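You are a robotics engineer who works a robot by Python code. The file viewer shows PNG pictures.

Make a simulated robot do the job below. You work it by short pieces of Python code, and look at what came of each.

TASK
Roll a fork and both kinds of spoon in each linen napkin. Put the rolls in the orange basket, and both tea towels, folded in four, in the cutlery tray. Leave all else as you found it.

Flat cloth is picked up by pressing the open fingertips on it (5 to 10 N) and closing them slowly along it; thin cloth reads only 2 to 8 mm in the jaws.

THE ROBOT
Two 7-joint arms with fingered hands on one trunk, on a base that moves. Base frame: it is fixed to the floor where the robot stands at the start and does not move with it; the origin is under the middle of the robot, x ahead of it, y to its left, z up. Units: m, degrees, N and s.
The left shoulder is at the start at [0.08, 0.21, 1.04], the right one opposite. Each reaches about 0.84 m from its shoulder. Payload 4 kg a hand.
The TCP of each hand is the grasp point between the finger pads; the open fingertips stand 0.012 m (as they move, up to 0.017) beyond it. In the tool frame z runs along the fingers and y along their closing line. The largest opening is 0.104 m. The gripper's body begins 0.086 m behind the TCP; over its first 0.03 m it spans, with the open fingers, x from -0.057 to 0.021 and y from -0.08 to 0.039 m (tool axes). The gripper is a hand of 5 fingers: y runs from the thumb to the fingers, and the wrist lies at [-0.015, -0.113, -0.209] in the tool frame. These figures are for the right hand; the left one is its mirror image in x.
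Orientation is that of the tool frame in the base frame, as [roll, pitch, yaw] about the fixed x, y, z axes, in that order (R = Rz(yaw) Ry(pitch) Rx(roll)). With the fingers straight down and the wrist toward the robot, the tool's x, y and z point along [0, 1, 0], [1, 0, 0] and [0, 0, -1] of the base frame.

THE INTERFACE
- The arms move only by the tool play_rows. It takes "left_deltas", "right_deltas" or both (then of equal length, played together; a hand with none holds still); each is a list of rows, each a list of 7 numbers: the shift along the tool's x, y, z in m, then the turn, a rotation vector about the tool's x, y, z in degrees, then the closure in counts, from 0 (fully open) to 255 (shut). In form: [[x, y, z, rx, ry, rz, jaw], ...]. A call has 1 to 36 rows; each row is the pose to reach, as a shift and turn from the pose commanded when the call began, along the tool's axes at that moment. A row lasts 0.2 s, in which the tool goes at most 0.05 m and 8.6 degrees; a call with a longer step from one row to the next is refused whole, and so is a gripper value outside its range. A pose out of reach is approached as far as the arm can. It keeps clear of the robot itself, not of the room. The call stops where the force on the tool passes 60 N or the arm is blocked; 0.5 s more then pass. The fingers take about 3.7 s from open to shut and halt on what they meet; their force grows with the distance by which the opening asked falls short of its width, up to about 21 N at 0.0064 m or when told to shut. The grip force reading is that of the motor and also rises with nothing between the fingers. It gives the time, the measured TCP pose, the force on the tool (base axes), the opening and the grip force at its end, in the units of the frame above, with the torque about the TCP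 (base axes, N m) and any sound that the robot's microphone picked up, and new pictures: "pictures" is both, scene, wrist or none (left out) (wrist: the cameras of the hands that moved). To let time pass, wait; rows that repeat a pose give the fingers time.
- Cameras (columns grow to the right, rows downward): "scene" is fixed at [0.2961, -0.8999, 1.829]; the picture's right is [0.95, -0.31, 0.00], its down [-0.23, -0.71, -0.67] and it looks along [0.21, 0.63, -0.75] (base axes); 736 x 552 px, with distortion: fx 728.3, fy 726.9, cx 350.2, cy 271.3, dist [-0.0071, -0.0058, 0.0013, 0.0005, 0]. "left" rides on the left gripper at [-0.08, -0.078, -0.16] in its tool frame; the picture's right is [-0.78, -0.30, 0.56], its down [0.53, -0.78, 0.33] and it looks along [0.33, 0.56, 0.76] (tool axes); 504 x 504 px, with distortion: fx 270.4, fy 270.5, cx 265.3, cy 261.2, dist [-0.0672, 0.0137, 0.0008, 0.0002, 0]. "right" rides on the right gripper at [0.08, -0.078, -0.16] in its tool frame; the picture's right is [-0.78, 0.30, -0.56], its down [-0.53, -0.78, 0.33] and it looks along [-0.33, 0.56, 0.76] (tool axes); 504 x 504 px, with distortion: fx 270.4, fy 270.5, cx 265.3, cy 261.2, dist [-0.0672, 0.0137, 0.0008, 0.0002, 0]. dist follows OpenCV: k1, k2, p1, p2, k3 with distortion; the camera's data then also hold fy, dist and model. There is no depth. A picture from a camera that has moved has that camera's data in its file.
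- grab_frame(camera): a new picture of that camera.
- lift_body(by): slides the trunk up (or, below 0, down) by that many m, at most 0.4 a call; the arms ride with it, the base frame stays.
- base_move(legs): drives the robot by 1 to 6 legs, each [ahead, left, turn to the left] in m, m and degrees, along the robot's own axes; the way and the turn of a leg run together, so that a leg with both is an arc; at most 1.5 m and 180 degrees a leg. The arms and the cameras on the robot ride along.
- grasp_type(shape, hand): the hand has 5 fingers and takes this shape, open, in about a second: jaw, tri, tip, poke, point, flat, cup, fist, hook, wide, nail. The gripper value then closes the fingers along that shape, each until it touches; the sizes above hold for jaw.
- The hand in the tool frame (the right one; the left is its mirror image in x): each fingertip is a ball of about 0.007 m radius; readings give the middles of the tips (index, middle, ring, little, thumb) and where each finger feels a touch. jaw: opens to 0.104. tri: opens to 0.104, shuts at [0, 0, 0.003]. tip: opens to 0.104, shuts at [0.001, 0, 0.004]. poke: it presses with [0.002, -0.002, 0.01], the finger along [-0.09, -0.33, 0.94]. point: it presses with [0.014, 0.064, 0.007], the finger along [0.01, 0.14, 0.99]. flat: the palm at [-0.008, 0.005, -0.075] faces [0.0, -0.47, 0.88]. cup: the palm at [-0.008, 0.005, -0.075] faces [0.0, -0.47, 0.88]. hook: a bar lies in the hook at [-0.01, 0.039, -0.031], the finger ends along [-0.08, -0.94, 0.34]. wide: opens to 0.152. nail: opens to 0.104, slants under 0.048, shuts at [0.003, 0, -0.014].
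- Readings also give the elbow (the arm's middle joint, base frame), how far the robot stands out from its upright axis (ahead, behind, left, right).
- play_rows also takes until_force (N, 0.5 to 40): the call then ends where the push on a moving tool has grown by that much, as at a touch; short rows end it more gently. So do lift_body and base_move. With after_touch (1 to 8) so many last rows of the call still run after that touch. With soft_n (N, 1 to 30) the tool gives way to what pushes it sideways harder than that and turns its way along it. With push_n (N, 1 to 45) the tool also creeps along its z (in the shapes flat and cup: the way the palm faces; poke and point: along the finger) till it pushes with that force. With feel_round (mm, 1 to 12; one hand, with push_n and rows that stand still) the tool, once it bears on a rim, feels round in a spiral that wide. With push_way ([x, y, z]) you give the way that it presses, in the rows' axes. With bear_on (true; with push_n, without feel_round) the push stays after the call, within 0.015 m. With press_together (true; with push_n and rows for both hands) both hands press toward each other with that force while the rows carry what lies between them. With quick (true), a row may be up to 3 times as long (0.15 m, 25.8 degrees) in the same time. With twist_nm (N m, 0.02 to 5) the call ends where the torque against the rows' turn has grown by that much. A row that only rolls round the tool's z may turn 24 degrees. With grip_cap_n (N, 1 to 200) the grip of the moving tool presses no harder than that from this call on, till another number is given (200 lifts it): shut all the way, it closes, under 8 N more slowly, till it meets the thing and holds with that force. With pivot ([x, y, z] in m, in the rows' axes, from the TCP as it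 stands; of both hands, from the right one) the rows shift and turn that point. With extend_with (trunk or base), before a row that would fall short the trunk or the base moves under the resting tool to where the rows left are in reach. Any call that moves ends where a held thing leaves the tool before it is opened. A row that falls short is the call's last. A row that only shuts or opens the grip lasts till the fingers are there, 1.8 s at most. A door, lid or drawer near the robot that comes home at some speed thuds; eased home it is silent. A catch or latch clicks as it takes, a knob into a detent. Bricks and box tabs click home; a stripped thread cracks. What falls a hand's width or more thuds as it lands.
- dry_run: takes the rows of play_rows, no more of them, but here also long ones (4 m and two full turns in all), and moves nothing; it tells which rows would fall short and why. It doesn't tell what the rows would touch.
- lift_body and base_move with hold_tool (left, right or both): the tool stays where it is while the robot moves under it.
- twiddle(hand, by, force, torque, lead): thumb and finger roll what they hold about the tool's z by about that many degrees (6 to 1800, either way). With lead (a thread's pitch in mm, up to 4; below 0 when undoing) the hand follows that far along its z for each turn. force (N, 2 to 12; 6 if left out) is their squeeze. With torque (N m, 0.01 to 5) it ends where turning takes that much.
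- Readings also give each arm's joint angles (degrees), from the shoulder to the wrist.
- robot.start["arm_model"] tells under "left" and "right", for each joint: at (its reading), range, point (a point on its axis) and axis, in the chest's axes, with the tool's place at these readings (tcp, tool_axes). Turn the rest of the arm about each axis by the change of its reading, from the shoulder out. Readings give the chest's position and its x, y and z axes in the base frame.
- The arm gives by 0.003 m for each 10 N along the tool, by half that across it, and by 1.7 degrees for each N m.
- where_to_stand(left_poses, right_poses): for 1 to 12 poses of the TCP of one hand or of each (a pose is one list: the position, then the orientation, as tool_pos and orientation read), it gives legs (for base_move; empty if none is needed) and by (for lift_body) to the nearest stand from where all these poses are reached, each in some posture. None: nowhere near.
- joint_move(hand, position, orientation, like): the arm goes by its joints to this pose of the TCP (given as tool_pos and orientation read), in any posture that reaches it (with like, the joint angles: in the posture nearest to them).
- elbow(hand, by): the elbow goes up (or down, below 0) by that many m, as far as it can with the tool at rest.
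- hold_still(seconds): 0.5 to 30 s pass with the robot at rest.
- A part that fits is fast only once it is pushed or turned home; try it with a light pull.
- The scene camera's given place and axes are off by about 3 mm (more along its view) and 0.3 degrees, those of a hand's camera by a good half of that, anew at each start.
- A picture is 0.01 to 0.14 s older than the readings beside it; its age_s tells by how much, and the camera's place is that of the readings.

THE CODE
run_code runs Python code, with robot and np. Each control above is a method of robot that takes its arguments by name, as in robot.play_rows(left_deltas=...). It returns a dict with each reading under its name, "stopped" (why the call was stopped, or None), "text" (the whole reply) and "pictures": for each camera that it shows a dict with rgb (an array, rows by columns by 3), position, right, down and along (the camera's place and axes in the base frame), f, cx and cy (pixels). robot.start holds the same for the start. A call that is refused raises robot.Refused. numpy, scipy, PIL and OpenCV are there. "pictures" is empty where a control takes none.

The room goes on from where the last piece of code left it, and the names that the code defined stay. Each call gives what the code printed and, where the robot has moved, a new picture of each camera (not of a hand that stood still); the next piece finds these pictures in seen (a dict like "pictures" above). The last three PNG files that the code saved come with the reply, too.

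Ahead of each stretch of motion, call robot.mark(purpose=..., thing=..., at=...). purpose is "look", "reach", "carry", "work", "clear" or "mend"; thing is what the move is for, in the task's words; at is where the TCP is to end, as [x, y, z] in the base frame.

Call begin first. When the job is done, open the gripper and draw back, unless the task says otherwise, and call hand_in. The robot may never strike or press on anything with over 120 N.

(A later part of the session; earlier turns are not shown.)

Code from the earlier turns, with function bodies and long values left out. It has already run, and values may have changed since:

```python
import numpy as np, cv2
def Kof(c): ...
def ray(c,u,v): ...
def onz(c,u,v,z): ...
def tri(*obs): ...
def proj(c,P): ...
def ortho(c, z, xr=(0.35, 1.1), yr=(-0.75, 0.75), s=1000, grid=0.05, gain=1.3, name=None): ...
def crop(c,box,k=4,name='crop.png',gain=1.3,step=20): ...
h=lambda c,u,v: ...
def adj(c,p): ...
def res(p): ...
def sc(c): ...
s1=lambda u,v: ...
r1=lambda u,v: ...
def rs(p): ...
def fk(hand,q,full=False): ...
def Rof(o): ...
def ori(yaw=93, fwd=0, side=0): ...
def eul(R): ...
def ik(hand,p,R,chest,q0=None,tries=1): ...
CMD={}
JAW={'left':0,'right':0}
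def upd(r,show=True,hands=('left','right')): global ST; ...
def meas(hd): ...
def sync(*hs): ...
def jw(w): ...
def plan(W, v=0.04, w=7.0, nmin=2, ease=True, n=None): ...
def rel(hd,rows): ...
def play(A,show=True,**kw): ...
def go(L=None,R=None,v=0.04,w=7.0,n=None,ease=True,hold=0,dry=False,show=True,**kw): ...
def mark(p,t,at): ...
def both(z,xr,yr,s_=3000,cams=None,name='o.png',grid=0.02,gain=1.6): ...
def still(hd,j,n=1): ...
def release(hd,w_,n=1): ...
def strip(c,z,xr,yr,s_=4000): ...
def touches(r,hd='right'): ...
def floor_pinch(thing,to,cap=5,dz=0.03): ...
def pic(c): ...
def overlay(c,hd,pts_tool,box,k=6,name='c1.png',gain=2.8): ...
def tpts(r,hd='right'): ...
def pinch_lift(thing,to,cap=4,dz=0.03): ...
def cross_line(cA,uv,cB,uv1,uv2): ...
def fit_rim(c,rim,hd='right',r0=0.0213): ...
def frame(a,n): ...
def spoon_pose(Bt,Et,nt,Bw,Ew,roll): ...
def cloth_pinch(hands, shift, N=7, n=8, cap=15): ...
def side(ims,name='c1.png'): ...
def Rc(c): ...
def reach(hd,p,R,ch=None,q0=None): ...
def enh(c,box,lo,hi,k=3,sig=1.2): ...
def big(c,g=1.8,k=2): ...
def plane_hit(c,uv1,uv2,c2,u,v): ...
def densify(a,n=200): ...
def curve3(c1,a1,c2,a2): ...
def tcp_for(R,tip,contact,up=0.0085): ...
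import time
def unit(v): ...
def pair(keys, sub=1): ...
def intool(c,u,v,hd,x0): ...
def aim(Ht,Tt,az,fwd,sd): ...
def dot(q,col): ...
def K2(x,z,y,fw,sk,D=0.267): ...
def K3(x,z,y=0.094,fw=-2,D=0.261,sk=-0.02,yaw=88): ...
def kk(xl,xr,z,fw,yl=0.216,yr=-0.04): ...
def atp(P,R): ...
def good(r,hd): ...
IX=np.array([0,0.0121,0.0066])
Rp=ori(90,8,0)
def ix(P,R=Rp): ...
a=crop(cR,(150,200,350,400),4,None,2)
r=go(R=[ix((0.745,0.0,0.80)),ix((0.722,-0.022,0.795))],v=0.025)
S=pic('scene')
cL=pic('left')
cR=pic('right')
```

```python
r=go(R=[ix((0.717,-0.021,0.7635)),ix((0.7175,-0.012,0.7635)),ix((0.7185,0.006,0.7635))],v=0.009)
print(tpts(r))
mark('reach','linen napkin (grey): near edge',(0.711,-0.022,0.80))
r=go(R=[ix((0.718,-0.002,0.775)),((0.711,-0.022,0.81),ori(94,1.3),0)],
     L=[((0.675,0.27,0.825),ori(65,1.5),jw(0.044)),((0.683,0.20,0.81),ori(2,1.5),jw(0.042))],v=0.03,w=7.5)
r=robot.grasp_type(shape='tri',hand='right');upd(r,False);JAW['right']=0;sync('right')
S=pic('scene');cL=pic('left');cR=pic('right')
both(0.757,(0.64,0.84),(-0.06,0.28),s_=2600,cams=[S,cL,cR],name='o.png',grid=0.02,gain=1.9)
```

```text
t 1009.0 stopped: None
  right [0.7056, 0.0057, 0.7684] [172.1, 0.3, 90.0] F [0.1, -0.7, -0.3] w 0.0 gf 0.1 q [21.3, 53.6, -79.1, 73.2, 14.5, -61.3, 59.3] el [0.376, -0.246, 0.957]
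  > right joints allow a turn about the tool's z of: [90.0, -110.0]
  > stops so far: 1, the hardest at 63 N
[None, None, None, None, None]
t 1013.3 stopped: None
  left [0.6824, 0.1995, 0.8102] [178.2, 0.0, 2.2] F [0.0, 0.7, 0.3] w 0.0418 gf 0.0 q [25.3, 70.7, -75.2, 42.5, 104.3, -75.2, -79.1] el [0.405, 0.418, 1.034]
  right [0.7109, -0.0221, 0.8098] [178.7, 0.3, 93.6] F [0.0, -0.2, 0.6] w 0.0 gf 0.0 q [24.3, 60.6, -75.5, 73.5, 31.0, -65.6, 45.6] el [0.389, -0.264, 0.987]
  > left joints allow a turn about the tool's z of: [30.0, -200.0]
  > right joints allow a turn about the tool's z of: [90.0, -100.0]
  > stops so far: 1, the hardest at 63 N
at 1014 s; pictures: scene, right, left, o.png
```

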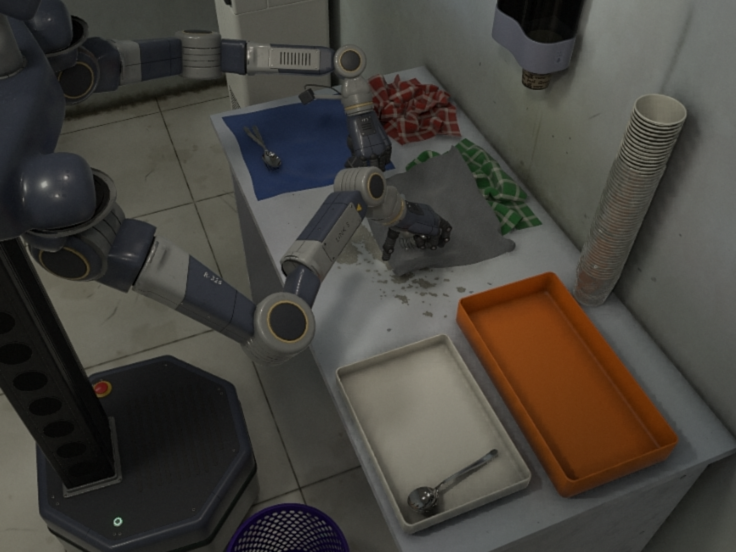

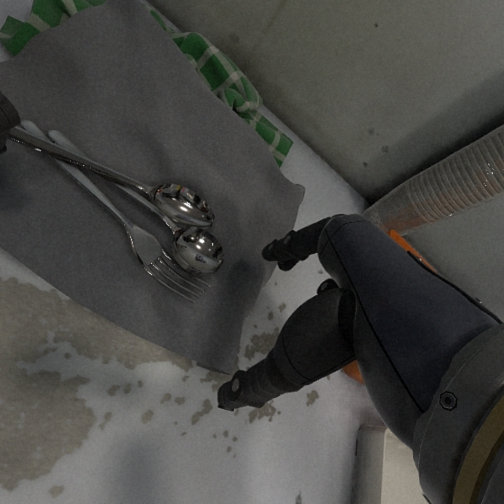

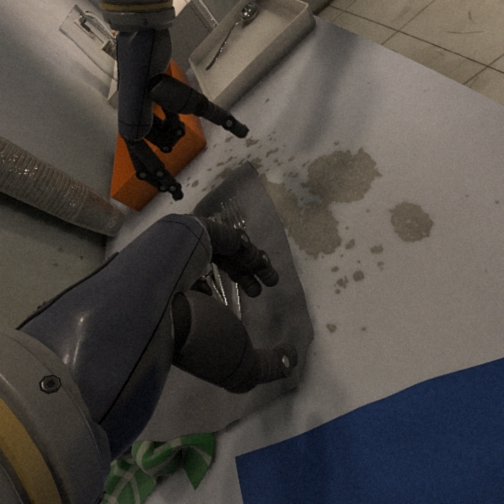

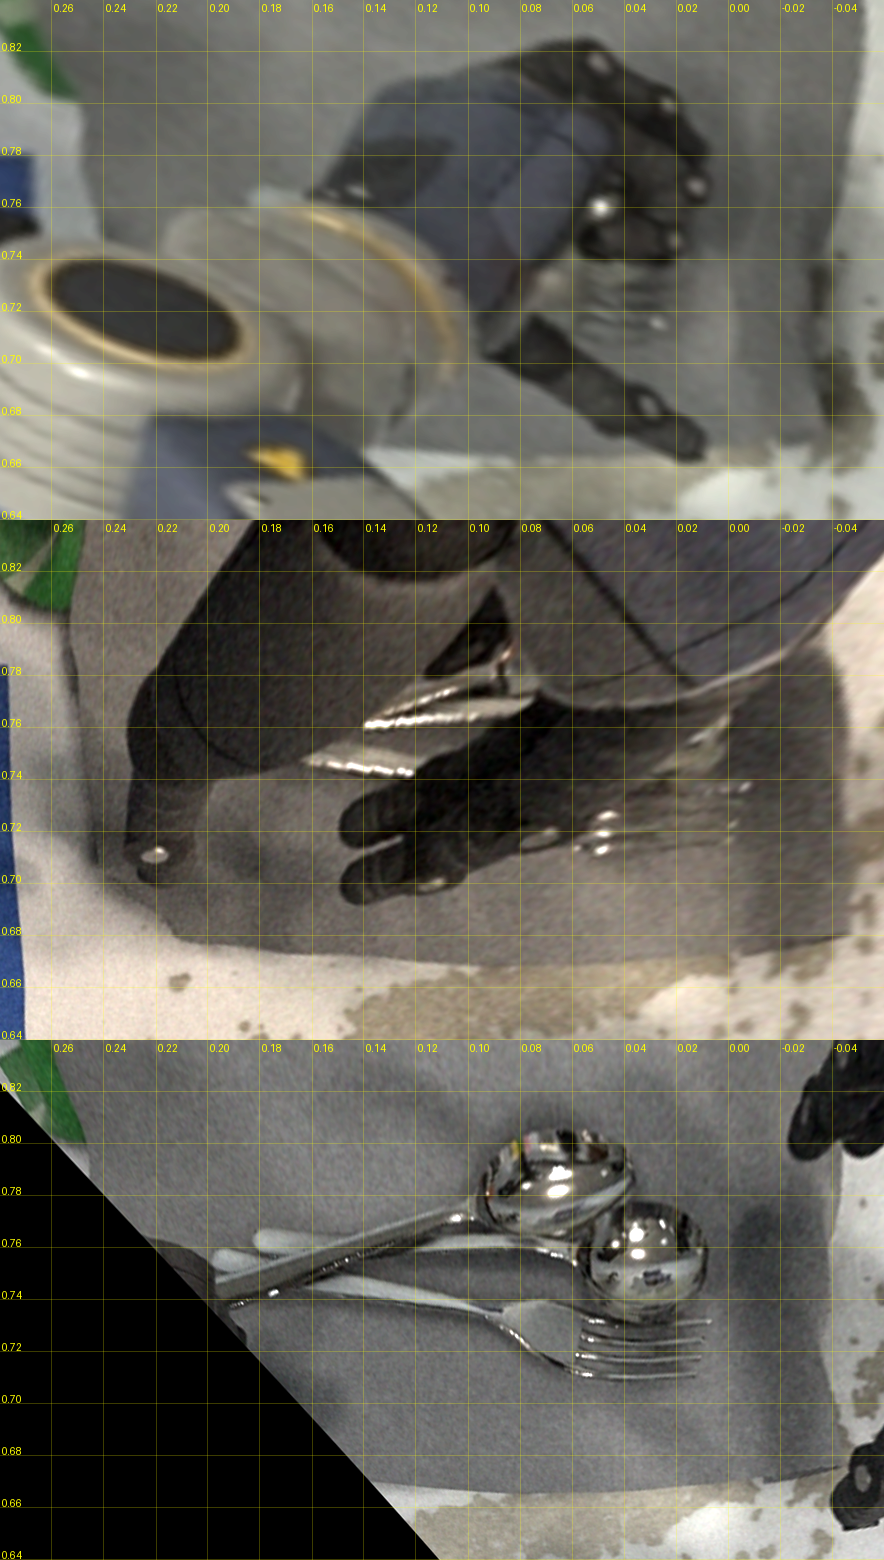

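```python
mark('work','linen napkin (grey): pinch the near edge',(0.71,-0.017,0.761))
RL=ori(0,1.5);RR=ori(93,1.3)
r=go(L=[((0.684,0.182,0.785),RL,jw(0.044)),((0.6845,0.18,0.766),RL,jw(0.044))],
     R=[((0.710,-0.018,0.788),RR,jw(0.046)),((0.710,-0.017,0.766),RR,jw(0.046))],n=11,hold=1,show=False)
cL=pic('left');cR=pic('right');a=[crop(cL,(200,220,360,400),3,None,2),crop(cR,(160,220,320,400),3,None,2)]
r=cloth_pinch(('left','right'),{'left':(0,-0.008,0),'right':(-0.003,0,0)},N=10,n=11,cap=16)
print(good(r,'left'),good(r,'right'))
cL=pic('left');cR=pic('right')
side(a+[crop(cL,(220,220,340,400),3,None,2),crop(cR,(190,220,320,400),3,None,2)])
```

```text
t 1018.6 stopped: None
  left [0.6844, 0.1794, 0.7626] [178.6, -0.3, -0.2] F [-1.5, -0.1, 9.9] w 0.0433 gf 0.1 q [18.6, 67.6, -75.5, 32.9, 105.1, -72.5, -86.6] el [0.414, 0.386, 1.02]
  right [0.7101, -0.0169, 0.7627] [178.8, -0.2, 93.1] F [-1.3, -0.5, 9.4] w 0.0458 gf 0.0 q [22.5, 55.9, -76.4, 68.1, 27.0, -59.7, 46.7] el [0.38, -0.252, 0.967]
  > left_mean force: [-0.74, 0.06, 5.93]
  > left_touch: [-, -, -, -, [-0.0037, -0.0327, 0.0117]]
  > right_mean force: [-0.62, -0.5, 6.8]
  > left joints allow a turn about the tool's z of: [20.0, -190.0]
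  > right joints allow a turn about the tool's z of: [90.0, -90.0]
  > stops so far: 1, the hardest at 63 N
t 1025.1 stopped: None
  left [0.6845, 0.1708, 0.7601] [178.1, -0.2, -0.2] F [1.9, -0.1, 9.2] w 0.0051 gf 16.2 q [17.5, 67.2, -74.7, 32.2, 104.8, -72.3, -86.6] el [0.415, 0.381, 1.017]
  right [0.7085, -0.0168, 0.7609] [178.1, -0.2, 93.1] F [-0.2, 0.5, 9.9] w 0.0088 gf 16.0 q [23.0, 55.0, -76.5, 69.0, 25.5, -59.4, 47.3] el [0.377, -0.253, 0.963]
  > left_mean force: [1.01, 0.11, 9.95]
  > right_mean force: [-0.13, 0.12, 10.27]
  > left joints allow a turn about the tool's z of: [10.0, -190.0]
  > right joints allow a turn about the tool's z of: [90.0, -90.0]
  > stops so far: 1, the hardest at 63 N
left [[-0.0085, 0.0074, 0.0021], [0.0085, 0.004, 0.0009], [0.0263, -0.0051, -0.0647], [0.0373, -0.0042, -0.0706], [-0.0002, 0.0007, -0.0004]]
right [[0.009, 0.007, 0.002], [-0.008, 0.0079, 0.0023], [-0.0247, -0.0036, -0.065], [-0.037, -0.0057, -0.0702], [0.0009, -0.0059, 0.0004]]
(0.0094, 0.011) (0.0153, 0.0153)
at 1025 s; pictures: scene, right, left, c1.png
```

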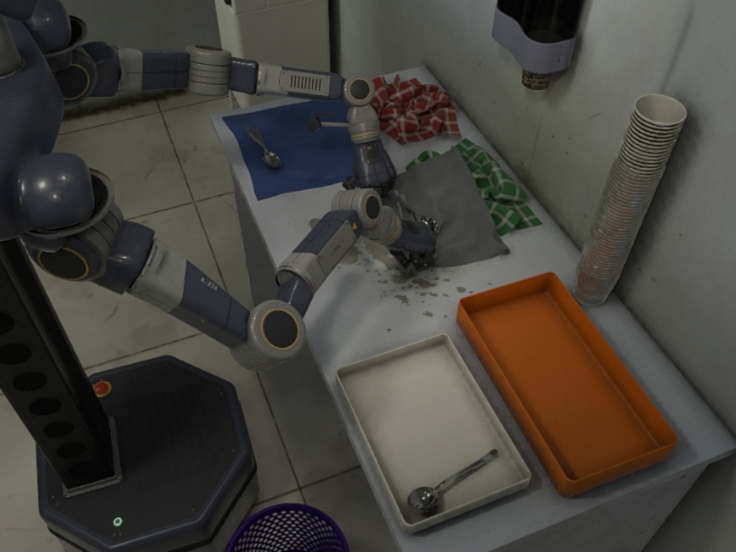

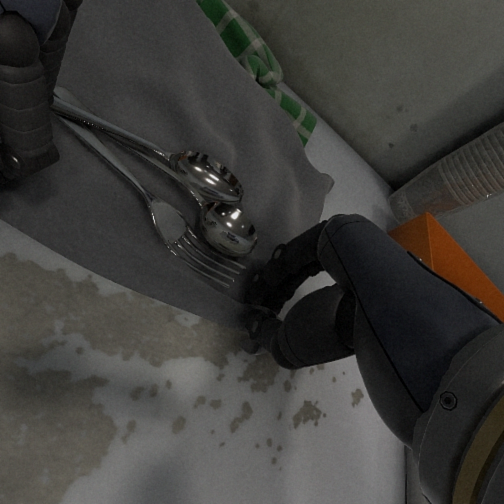

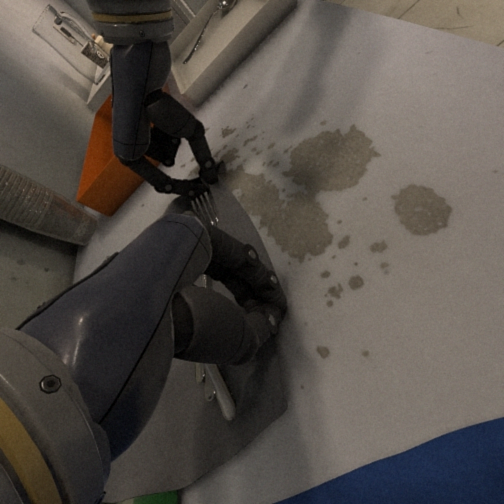

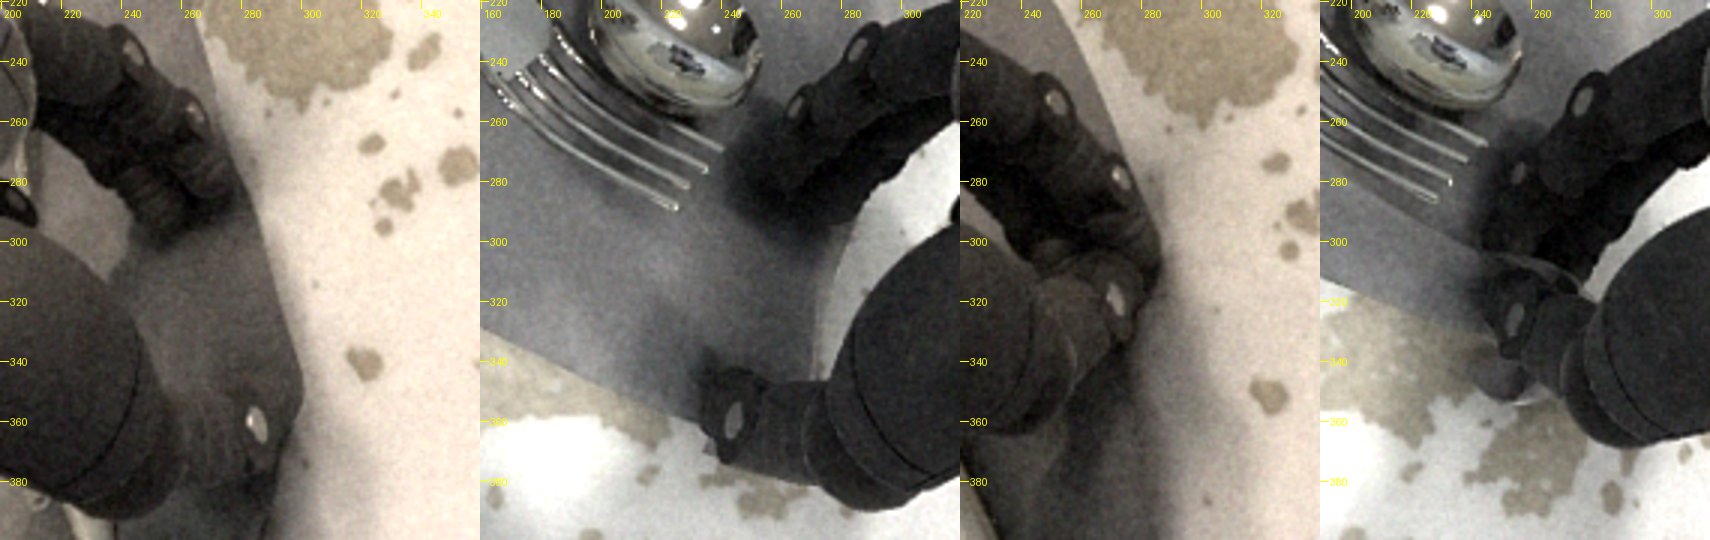

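```python
mark('work','linen napkin (grey): draw it off the towel',(0.54,-0.02,0.772))
r=go(L=[((0.683,0.171,0.772),RL,255),((0.66,0.171,0.775),RL,255),((0.51,0.170,0.775),ori(0,1.5),255)],
     R=[((0.707,-0.017,0.771),RR,255),((0.684,-0.018,0.773),RR,255),((0.535,-0.02,0.772),ori(92,1.3),255)],v=0.016)
S=pic('scene');cL=pic('left');cR=pic('right')
both(0.757,(0.44,0.84),(-0.08,0.32),s_=1450,cams=[S,cL,cR],name='o.png',grid=0.02,gain=1.8)
```

```text
t 1026.3 stopped: stopped in row 4 (left hand): the held thing left the tool; the commanded pose is now the measured one
  left [0.6462, 0.1709, 0.7695] [178.7, -0.2, 0.3] F [-0.2, -0.5, 0.3] w 0.0 gf 6.4 q [27.6, 64.3, -77.7, 51.7, 99.5, -70.1, -75.9] el [0.388, 0.421, 1.004]
  right [0.6691, -0.0183, 0.7669] [179.2, -0.1, 93.1] F [0.7, 0.7, -1.6] w 0.007 gf 15.8 q [28.3, 51.7, -78.3, 79.8, 22.7, -65.8, 48.9] el [0.356, -0.268, 0.949]
  > left joints allow a turn about the tool's z of: [40.0, -210.0]
  > right joints allow a turn about the tool's z of: [110.0, -110.0]
  > stops so far: 1, the hardest at 63 N
  > stopped in row 4 (left hand): the held thing left the tool; the commanded pose is now the measured one
at 1026 s; pictures: scene, right, left, o.png
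```

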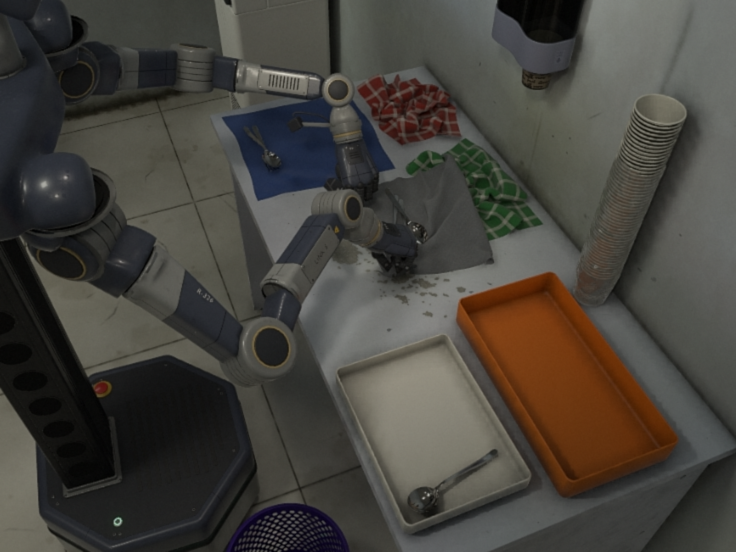

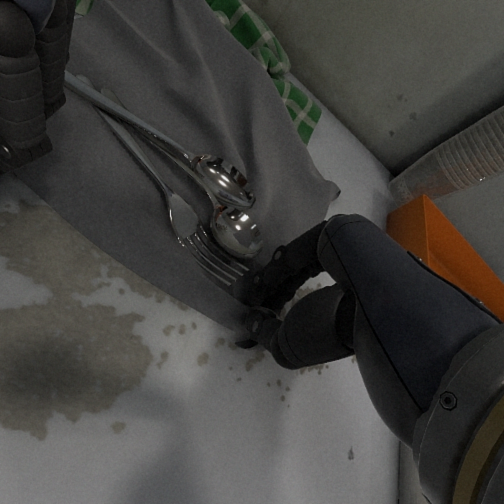

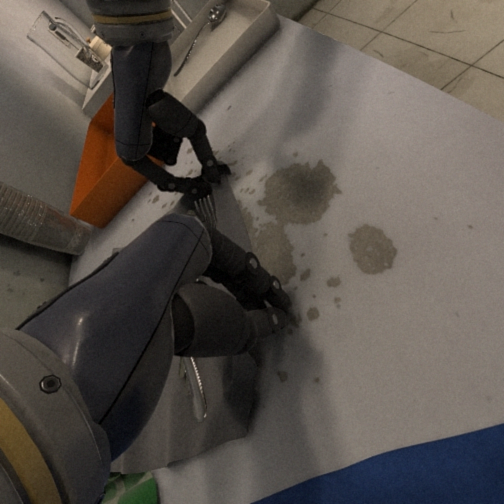

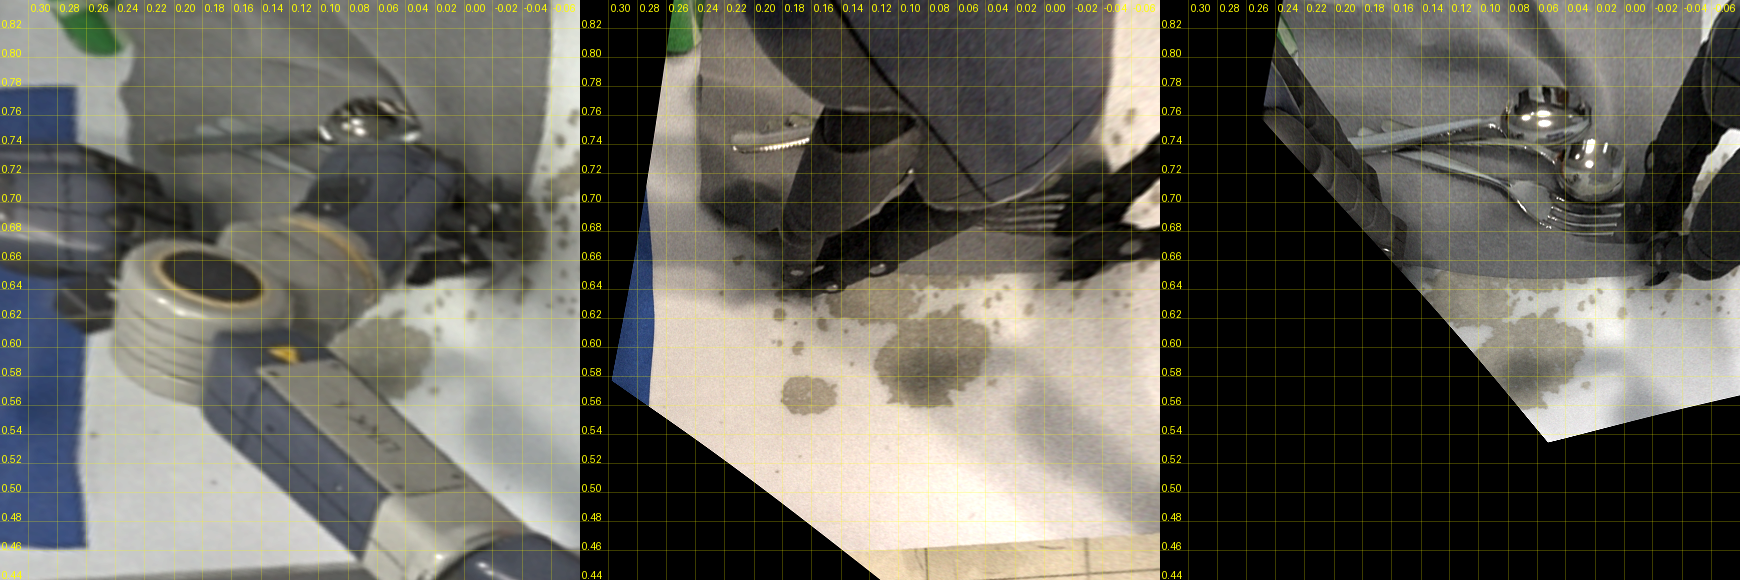

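```python
mark('mend','linen napkin (grey): pinch the near edge again',(0.685,0.16,0.761))
sync()
RL=ori(0,1.2)
r=go(L=[((0.66,0.166,0.782),RL,jw(0.02)),((0.684,0.161,0.782),RL,jw(0.046)),((0.685,0.161,0.766),RL,jw(0.046))],n=11,hold=1,show=False)
cL=pic('left');a=[crop(cL,(180,220,360,420),4,None,2)]
r=cloth_pinch(('left',),(0,-0.002,0),N=10,n=11,cap=16)
print(good(r,'left'))
cL=pic('left')
side(a+[crop(cL,(180,220,360,420),4,None,2)])
```

```text
t 1030.2 stopped: None
  left [0.6859, 0.16, 0.7627] [179.0, -0.4, 0.4] F [-0.9, 0.5, 11.4] w 0.046 gf 0.1 q [16.5, 66.8, -72.6, 33.6, 101.4, -71.7, -83.7] el [0.416, 0.376, 1.015]
  > left_mean force: [-0.91, 0.01, 5.17]
  > left_touch: [-, -, -, -, [-0.0037, -0.0351, 0.0115]]
  > right_mean force: [0.64, 0.43, -1.11]
  > left joints allow a turn about the tool's z of: [10.0, -190.0]
  > stops so far: 1, the hardest at 63 N
t 1034.3 stopped: None
  left [0.6855, 0.1554, 0.7613] [178.1, -0.1, 0.0] F [0.9, -3.1, 10.7] w 0.009 gf 16.3 q [15.8, 66.6, -71.9, 32.6, 101.9, -72.0, -84.7] el [0.417, 0.372, 1.014]
  > left_mean force: [1.86, -3.47, 10.65]
  > right_mean force: [0.05, 3.4, -1.78]
  > left joints allow a turn about the tool's z of: [10.0, -180.0]
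  > stops so far: 1, the hardest at 63 N
left [[-0.0085, 0.0121, 0.0032], [0.009, 0.009, 0.0026], [0.0246, -0.0052, -0.0653], [0.0366, -0.0061, -0.0697], [-0.0022, -0.0003, -0.0007]]
(0.0144, 0.0144)
at 1034 s; pictures: scene, left, c1.png
```

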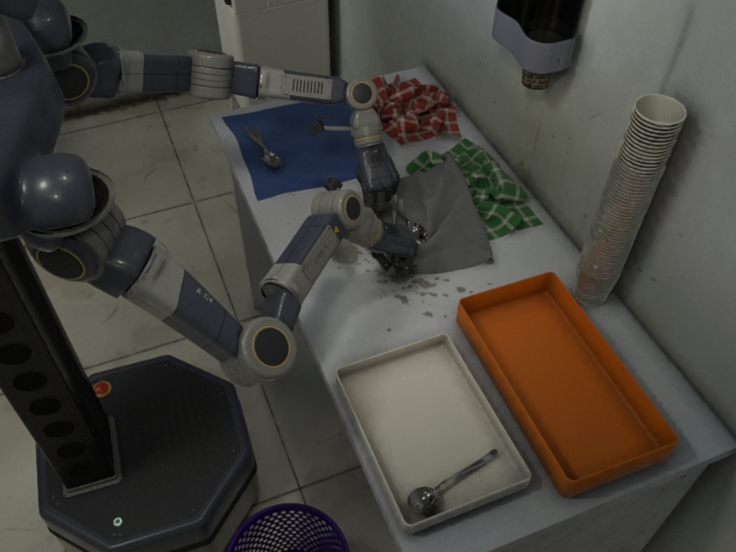

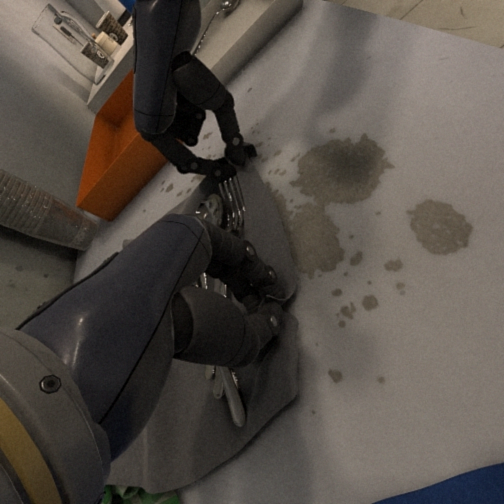

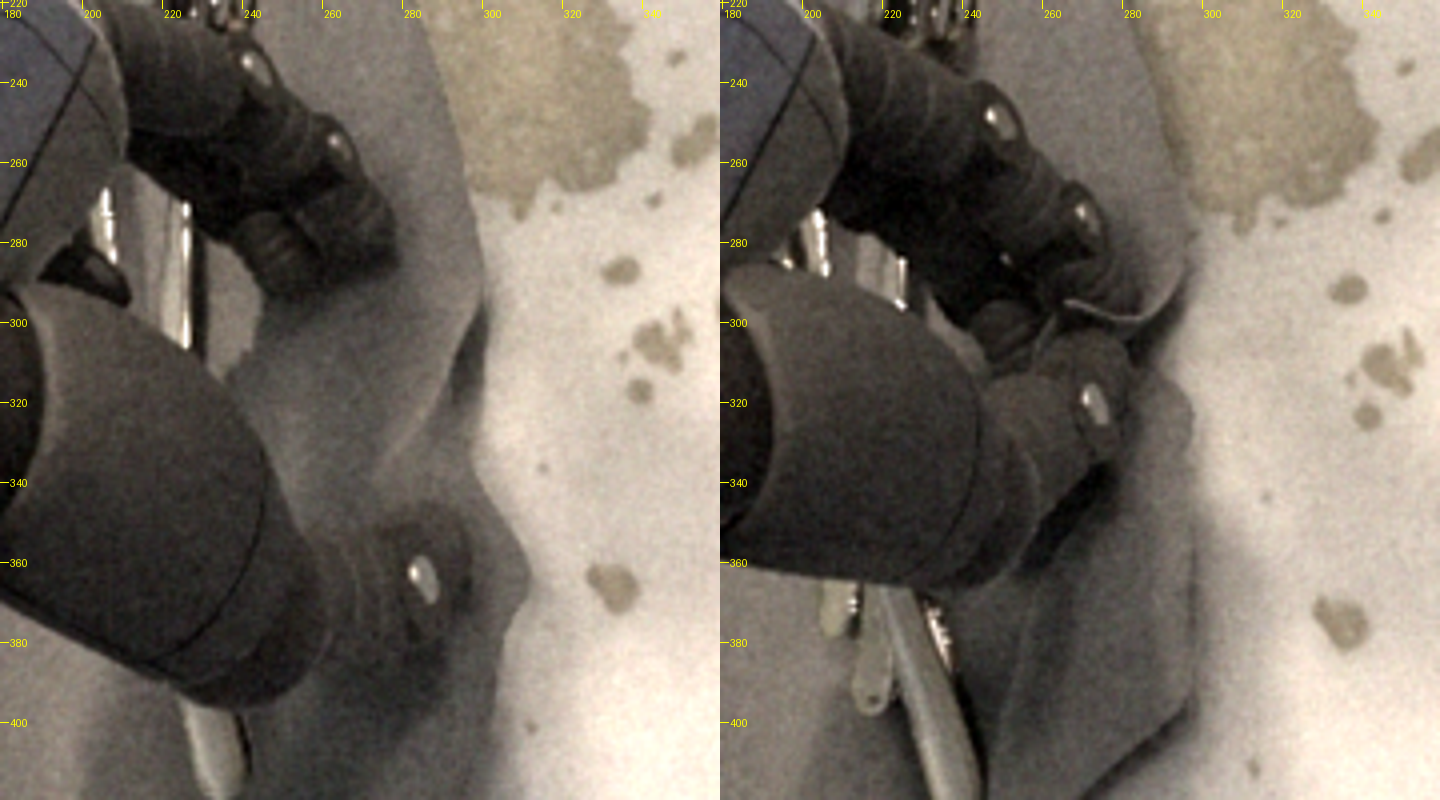

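```python
mark('work','linen napkin (grey): draw it off the towel',(0.545,-0.018,0.772))
r=go(L=[((0.683,0.154,0.774),RL,255),((0.65,0.155,0.778),RL,255),((0.535,0.156,0.777),ori(0,1.2),255)],
     R=[((0.669,-0.018,0.769),RR,255),((0.648,-0.017,0.771),RR,255),((0.545,-0.016,0.771),ori(92,1.3),255)],v=0.016)
S=pic('scene');cL=pic('left');cR=pic('right')
both(0.757,(0.44,0.84),(-0.08,0.32),s_=1450,cams=[S,cL,cR],name='o.png',grid=0.02,gain=1.8)
```

```text
t 1037.4 stopped: None
  left [0.5338, 0.1593, 0.7715] [179.3, 0.0, 0.0] F [1.0, -2.4, 0.8] w 0.0059 gf 15.8 q [45.6, 56.3, -86.6, 84.3, 87.6, -67.7, -58.8] el [0.319, 0.471, 0.9719]
  right [0.5453, -0.0156, 0.771] [178.7, -0.2, 92.0] F [0.3, 2.3, -0.3] w 0.007 gf 15.7 q [45.1, 39.1, -92.9, 106.4, 8.4, -78.6, 55.9] el [0.281, -0.289, 0.907]
  > left joints allow a turn about the tool's z of: [130.0, -140.0]
  > right joints allow a turn about the tool's z of: [60.0, -220.0]
  > stops so far: 1, the hardest at 63 N
at 1037 s; pictures: scene, right, left, o.png
```

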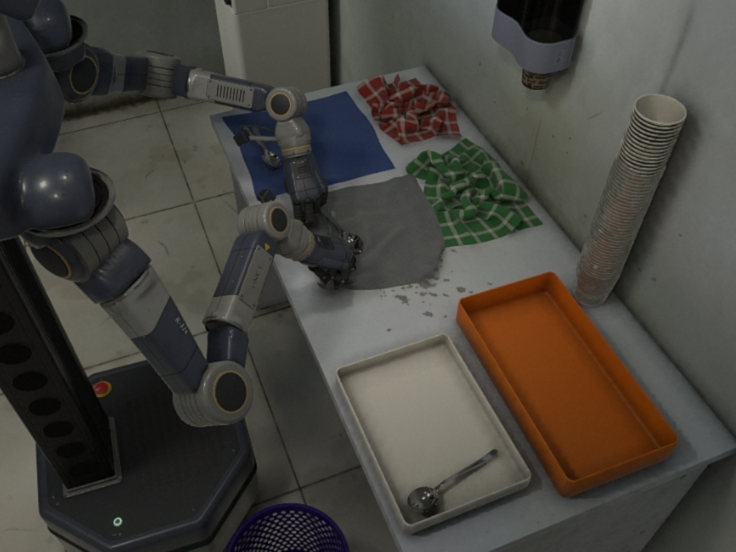

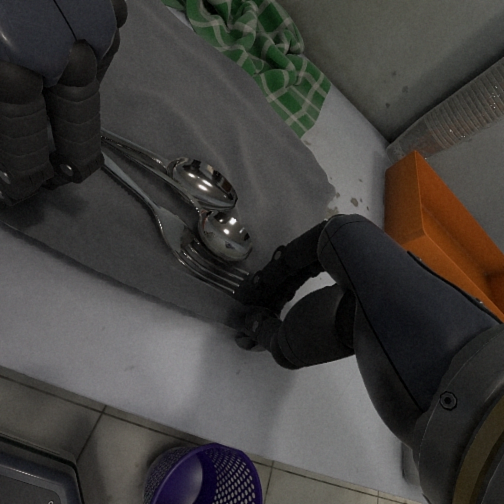

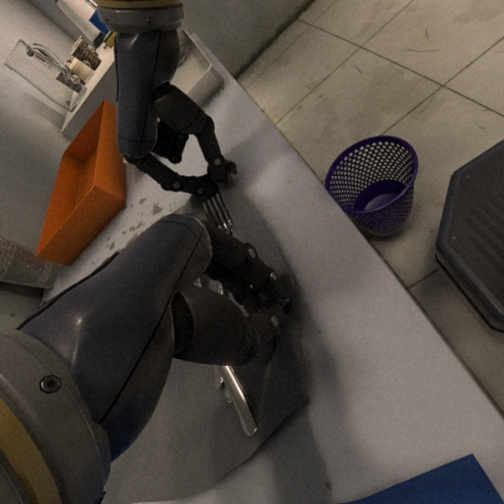

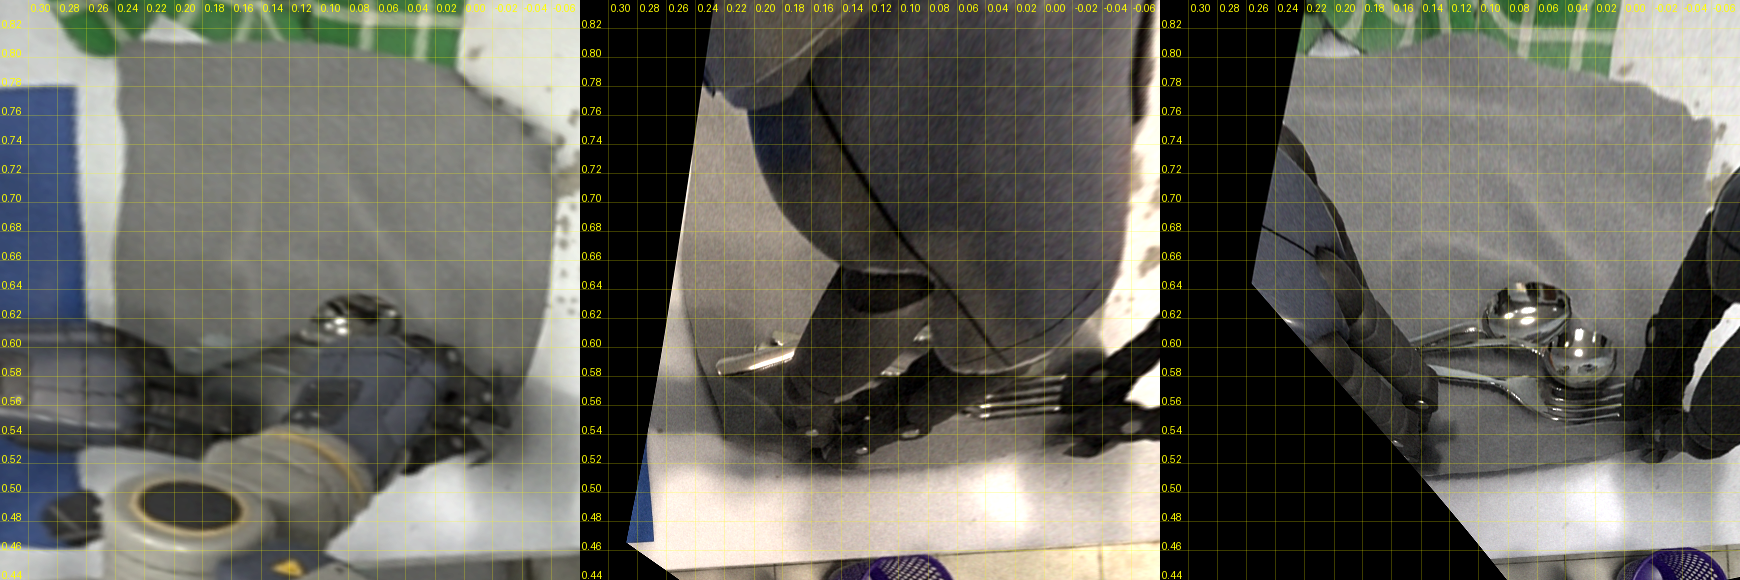

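```python
r=go(L=[((0.503,0.1555,0.777),ori(2,1.2),255)],R=[((0.517,-0.016,0.771),ori(93,1.3),255)],v=0.012,show=False)
mark('work','linen napkin (grey): fold the near edge over the cutlery',(0.578,-0.014,0.818))
r=go(L=[((0.535,0.157,0.803),ori(1,1.2),255),((0.574,0.158,0.834),ori(0,1.2),255)],
     R=[((0.545,-0.015,0.793),ori(92,1.3),255),((0.578,-0.014,0.819),ori(91,1.3),255)],v=0.010)
S=pic('scene');cL=pic('left');cR=pic('right')
side([crop(cL,(180,150,400,470),3,None,2),crop(cR,(40,130,340,430),3,None,2)])
```

```text
t 1041.7 stopped: None
  left [0.5733, 0.1605, 0.8288] [179.6, 0.3, 0.2] F [-0.8, 0.4, 0.9] w 0.0059 gf 16.2 q [39.1, 64.0, -78.7, 78.9, 93.1, -73.5, -57.2] el [0.355, 0.464, 1.003]
  right [0.5781, -0.0138, 0.8189] [178.8, 0.1, 91.0] F [0.4, 1.9, -0.8] w 0.007 gf 16.5 q [35.6, 46.6, -81.1, 104.5, 16.3, -84.6, 54.9] el [0.325, -0.282, 0.93]
  > left joints allow a turn about the tool's z of: [120.0, -200.0]
  > right joints allow a turn about the tool's z of: [50.0, -210.0]
  > stops so far: 1, the hardest at 63 N
at 1042 s; pictures: scene, right, left, c1.png
```

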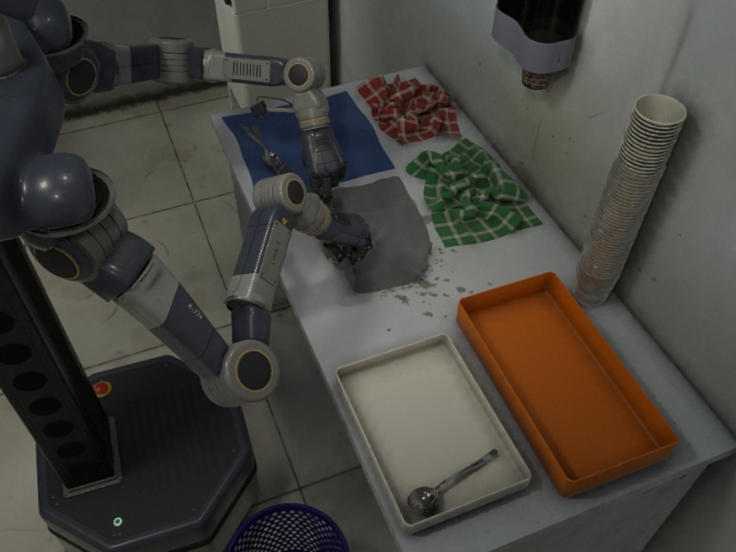

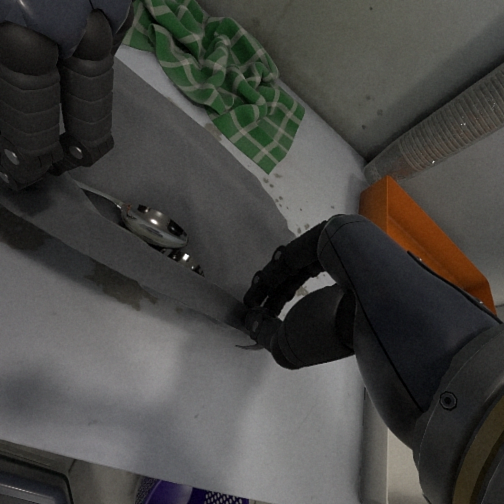

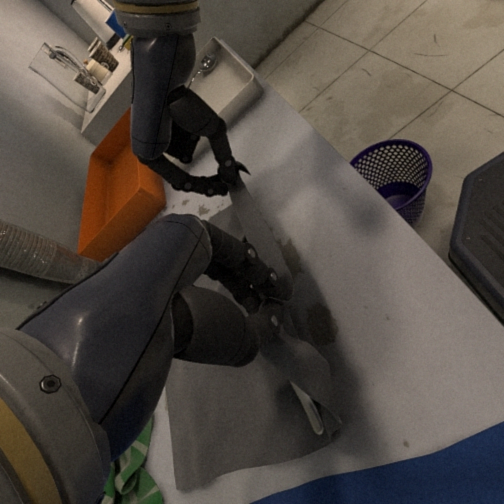

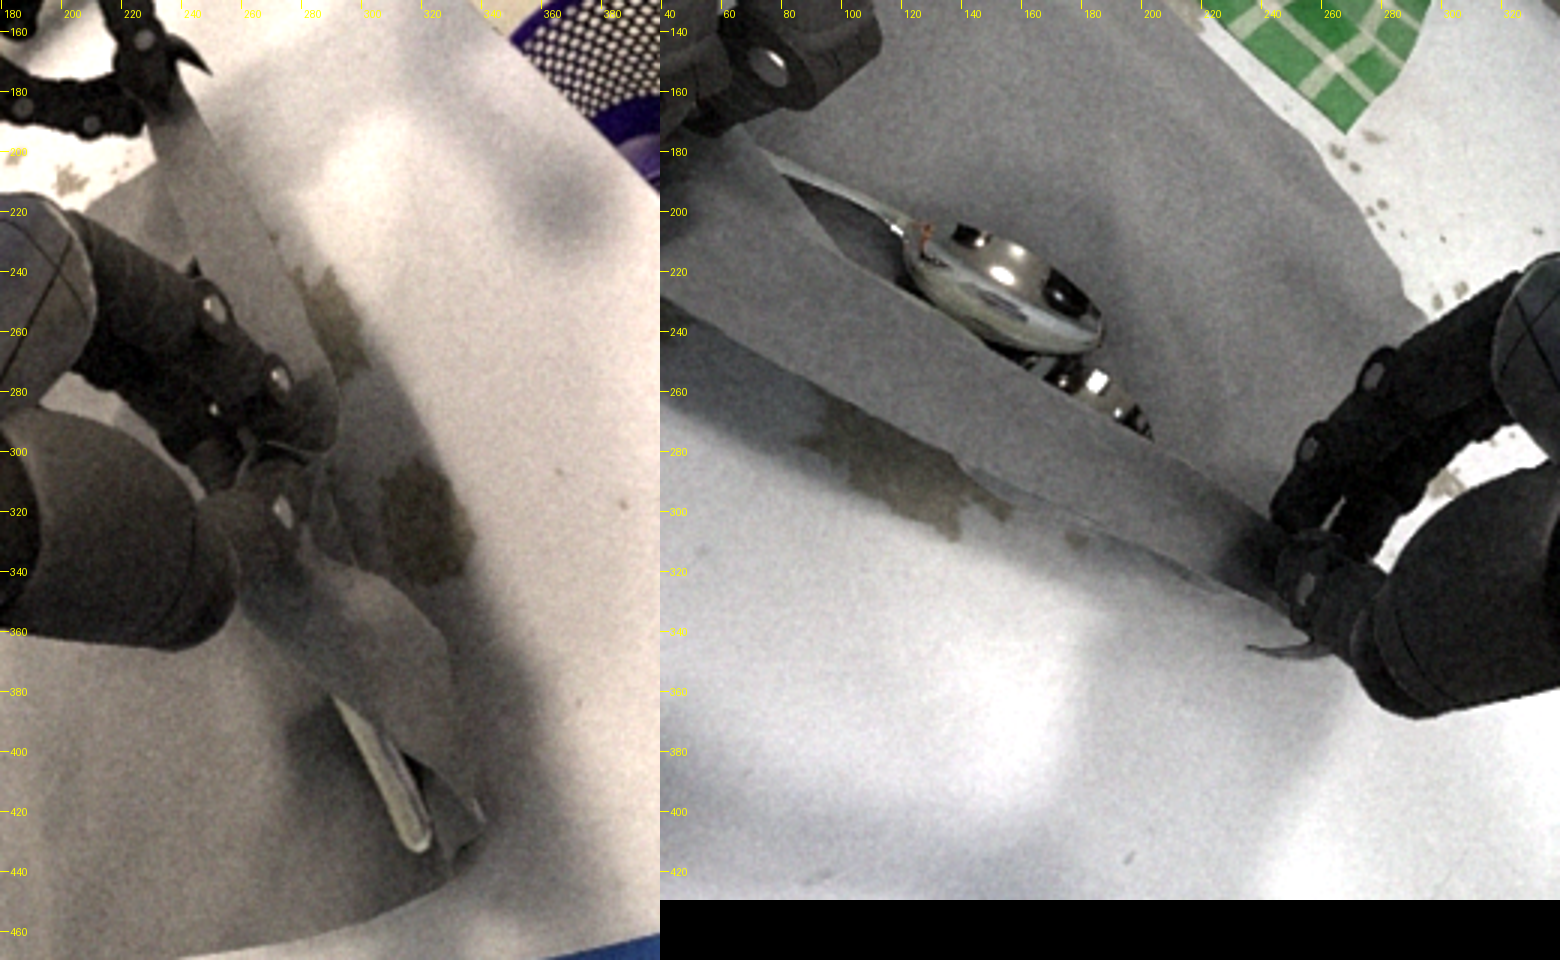

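```python
import inspect
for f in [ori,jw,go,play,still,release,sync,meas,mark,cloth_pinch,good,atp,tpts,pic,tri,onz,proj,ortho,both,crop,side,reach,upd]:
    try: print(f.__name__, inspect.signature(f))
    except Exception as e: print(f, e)
print(CMD, JAW)
S=pic('scene'); cL=pic('left'); cR=pic('right')
from PIL import Image
Image.fromarray(S['rgb']).resize((1472,1104),Image.LANCZOS).save('s.png')
side([cL['rgb'],cR['rgb']],'h.png')
import time; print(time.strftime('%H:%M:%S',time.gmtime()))
```

```text
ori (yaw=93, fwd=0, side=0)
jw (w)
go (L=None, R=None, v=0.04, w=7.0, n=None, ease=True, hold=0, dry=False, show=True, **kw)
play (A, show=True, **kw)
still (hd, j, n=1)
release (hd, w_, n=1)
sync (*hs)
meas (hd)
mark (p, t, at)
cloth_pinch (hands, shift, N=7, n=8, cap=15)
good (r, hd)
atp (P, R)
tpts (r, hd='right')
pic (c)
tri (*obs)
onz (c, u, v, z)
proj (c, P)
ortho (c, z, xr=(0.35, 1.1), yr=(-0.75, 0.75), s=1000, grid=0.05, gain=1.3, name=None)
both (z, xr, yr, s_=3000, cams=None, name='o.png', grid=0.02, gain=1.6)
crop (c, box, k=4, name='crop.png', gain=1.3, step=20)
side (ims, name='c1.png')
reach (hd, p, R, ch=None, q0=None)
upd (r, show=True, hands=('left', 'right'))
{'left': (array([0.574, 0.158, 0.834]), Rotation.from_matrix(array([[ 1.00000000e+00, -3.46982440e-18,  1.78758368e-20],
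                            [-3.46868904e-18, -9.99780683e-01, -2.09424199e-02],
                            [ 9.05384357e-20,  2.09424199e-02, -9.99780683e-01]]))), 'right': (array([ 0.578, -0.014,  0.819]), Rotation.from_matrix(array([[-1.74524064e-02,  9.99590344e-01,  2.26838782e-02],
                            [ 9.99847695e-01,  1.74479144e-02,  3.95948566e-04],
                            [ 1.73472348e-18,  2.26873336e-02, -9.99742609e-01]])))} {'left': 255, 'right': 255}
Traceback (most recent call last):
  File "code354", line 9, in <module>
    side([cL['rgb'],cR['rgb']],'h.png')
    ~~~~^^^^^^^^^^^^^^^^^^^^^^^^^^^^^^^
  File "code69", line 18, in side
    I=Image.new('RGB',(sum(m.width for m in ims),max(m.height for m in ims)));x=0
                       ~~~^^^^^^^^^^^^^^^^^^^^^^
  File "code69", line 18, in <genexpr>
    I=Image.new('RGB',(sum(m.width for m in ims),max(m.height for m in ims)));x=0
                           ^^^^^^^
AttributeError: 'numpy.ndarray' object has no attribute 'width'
at 1042 s; pictures: s.png
```

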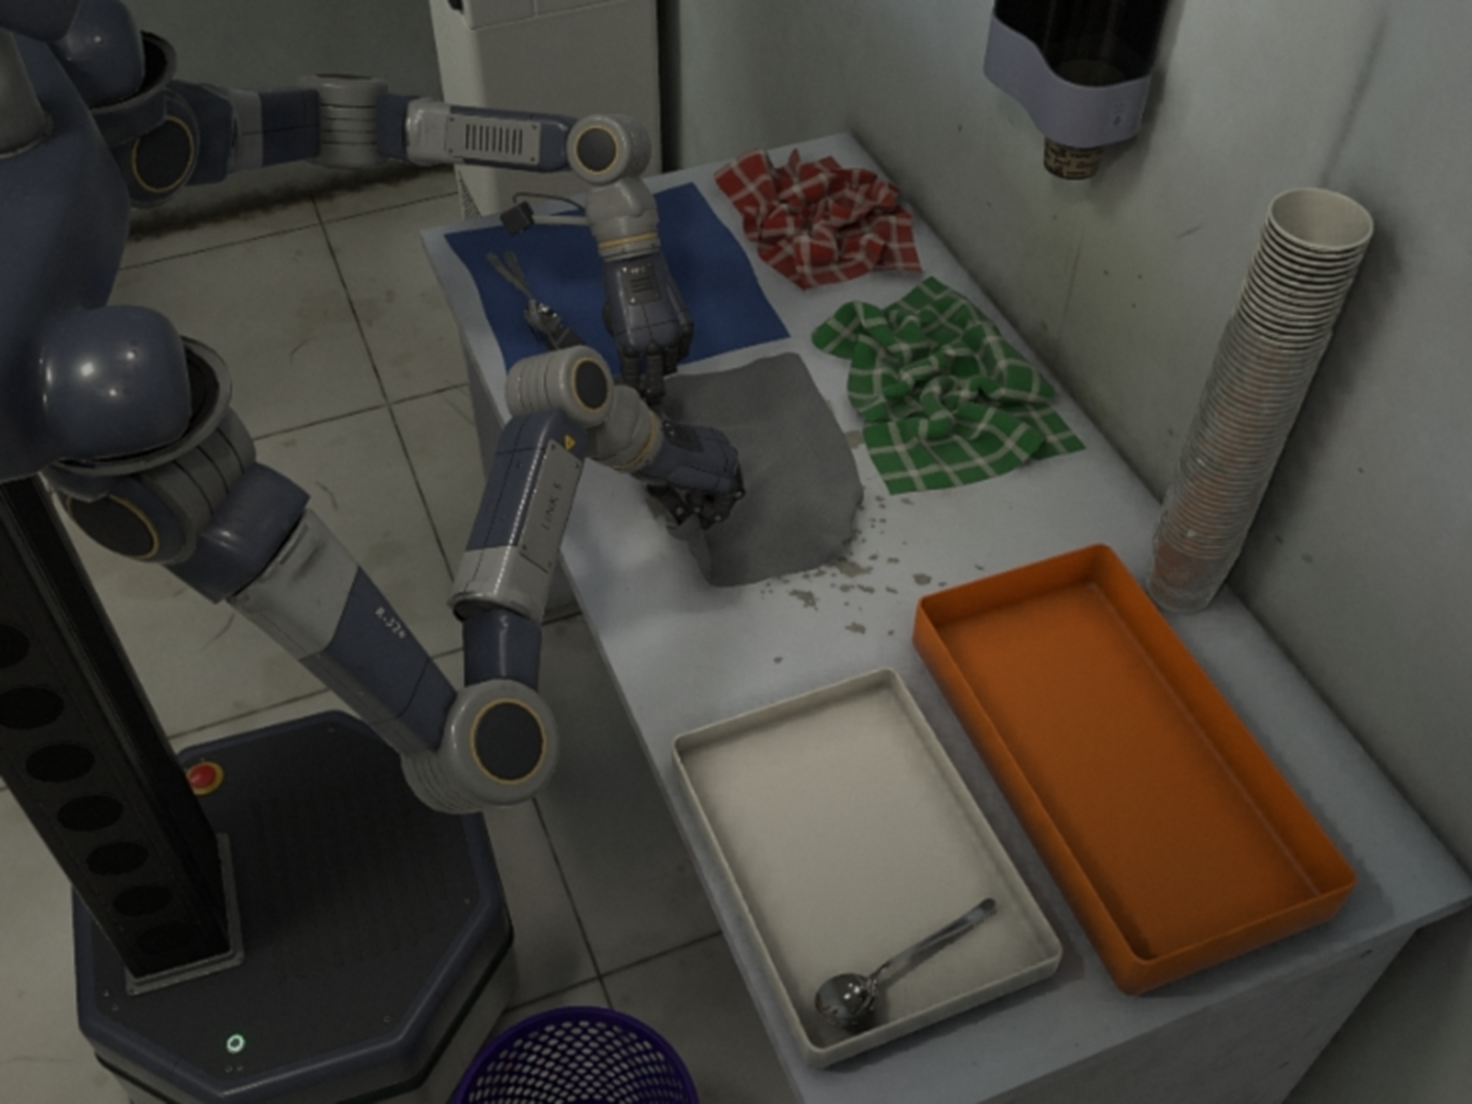

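```python
def big(c,k=1.7,gain=1.5):
    a=np.clip(c['rgb'].astype(float)*gain,0,255).astype(np.uint8)
    return Image.fromarray(a).resize((int(a.shape[1]*k),int(a.shape[0]*k)),Image.LANCZOS)
side([big(cL),big(cR)],'h.png')
both(0.757,(0.48,0.84),(-0.12,0.32),s_=1800,cams=[S,cL,cR],name='o.png')
```

```text
at 1042 s; pictures: h.png, o.png
```

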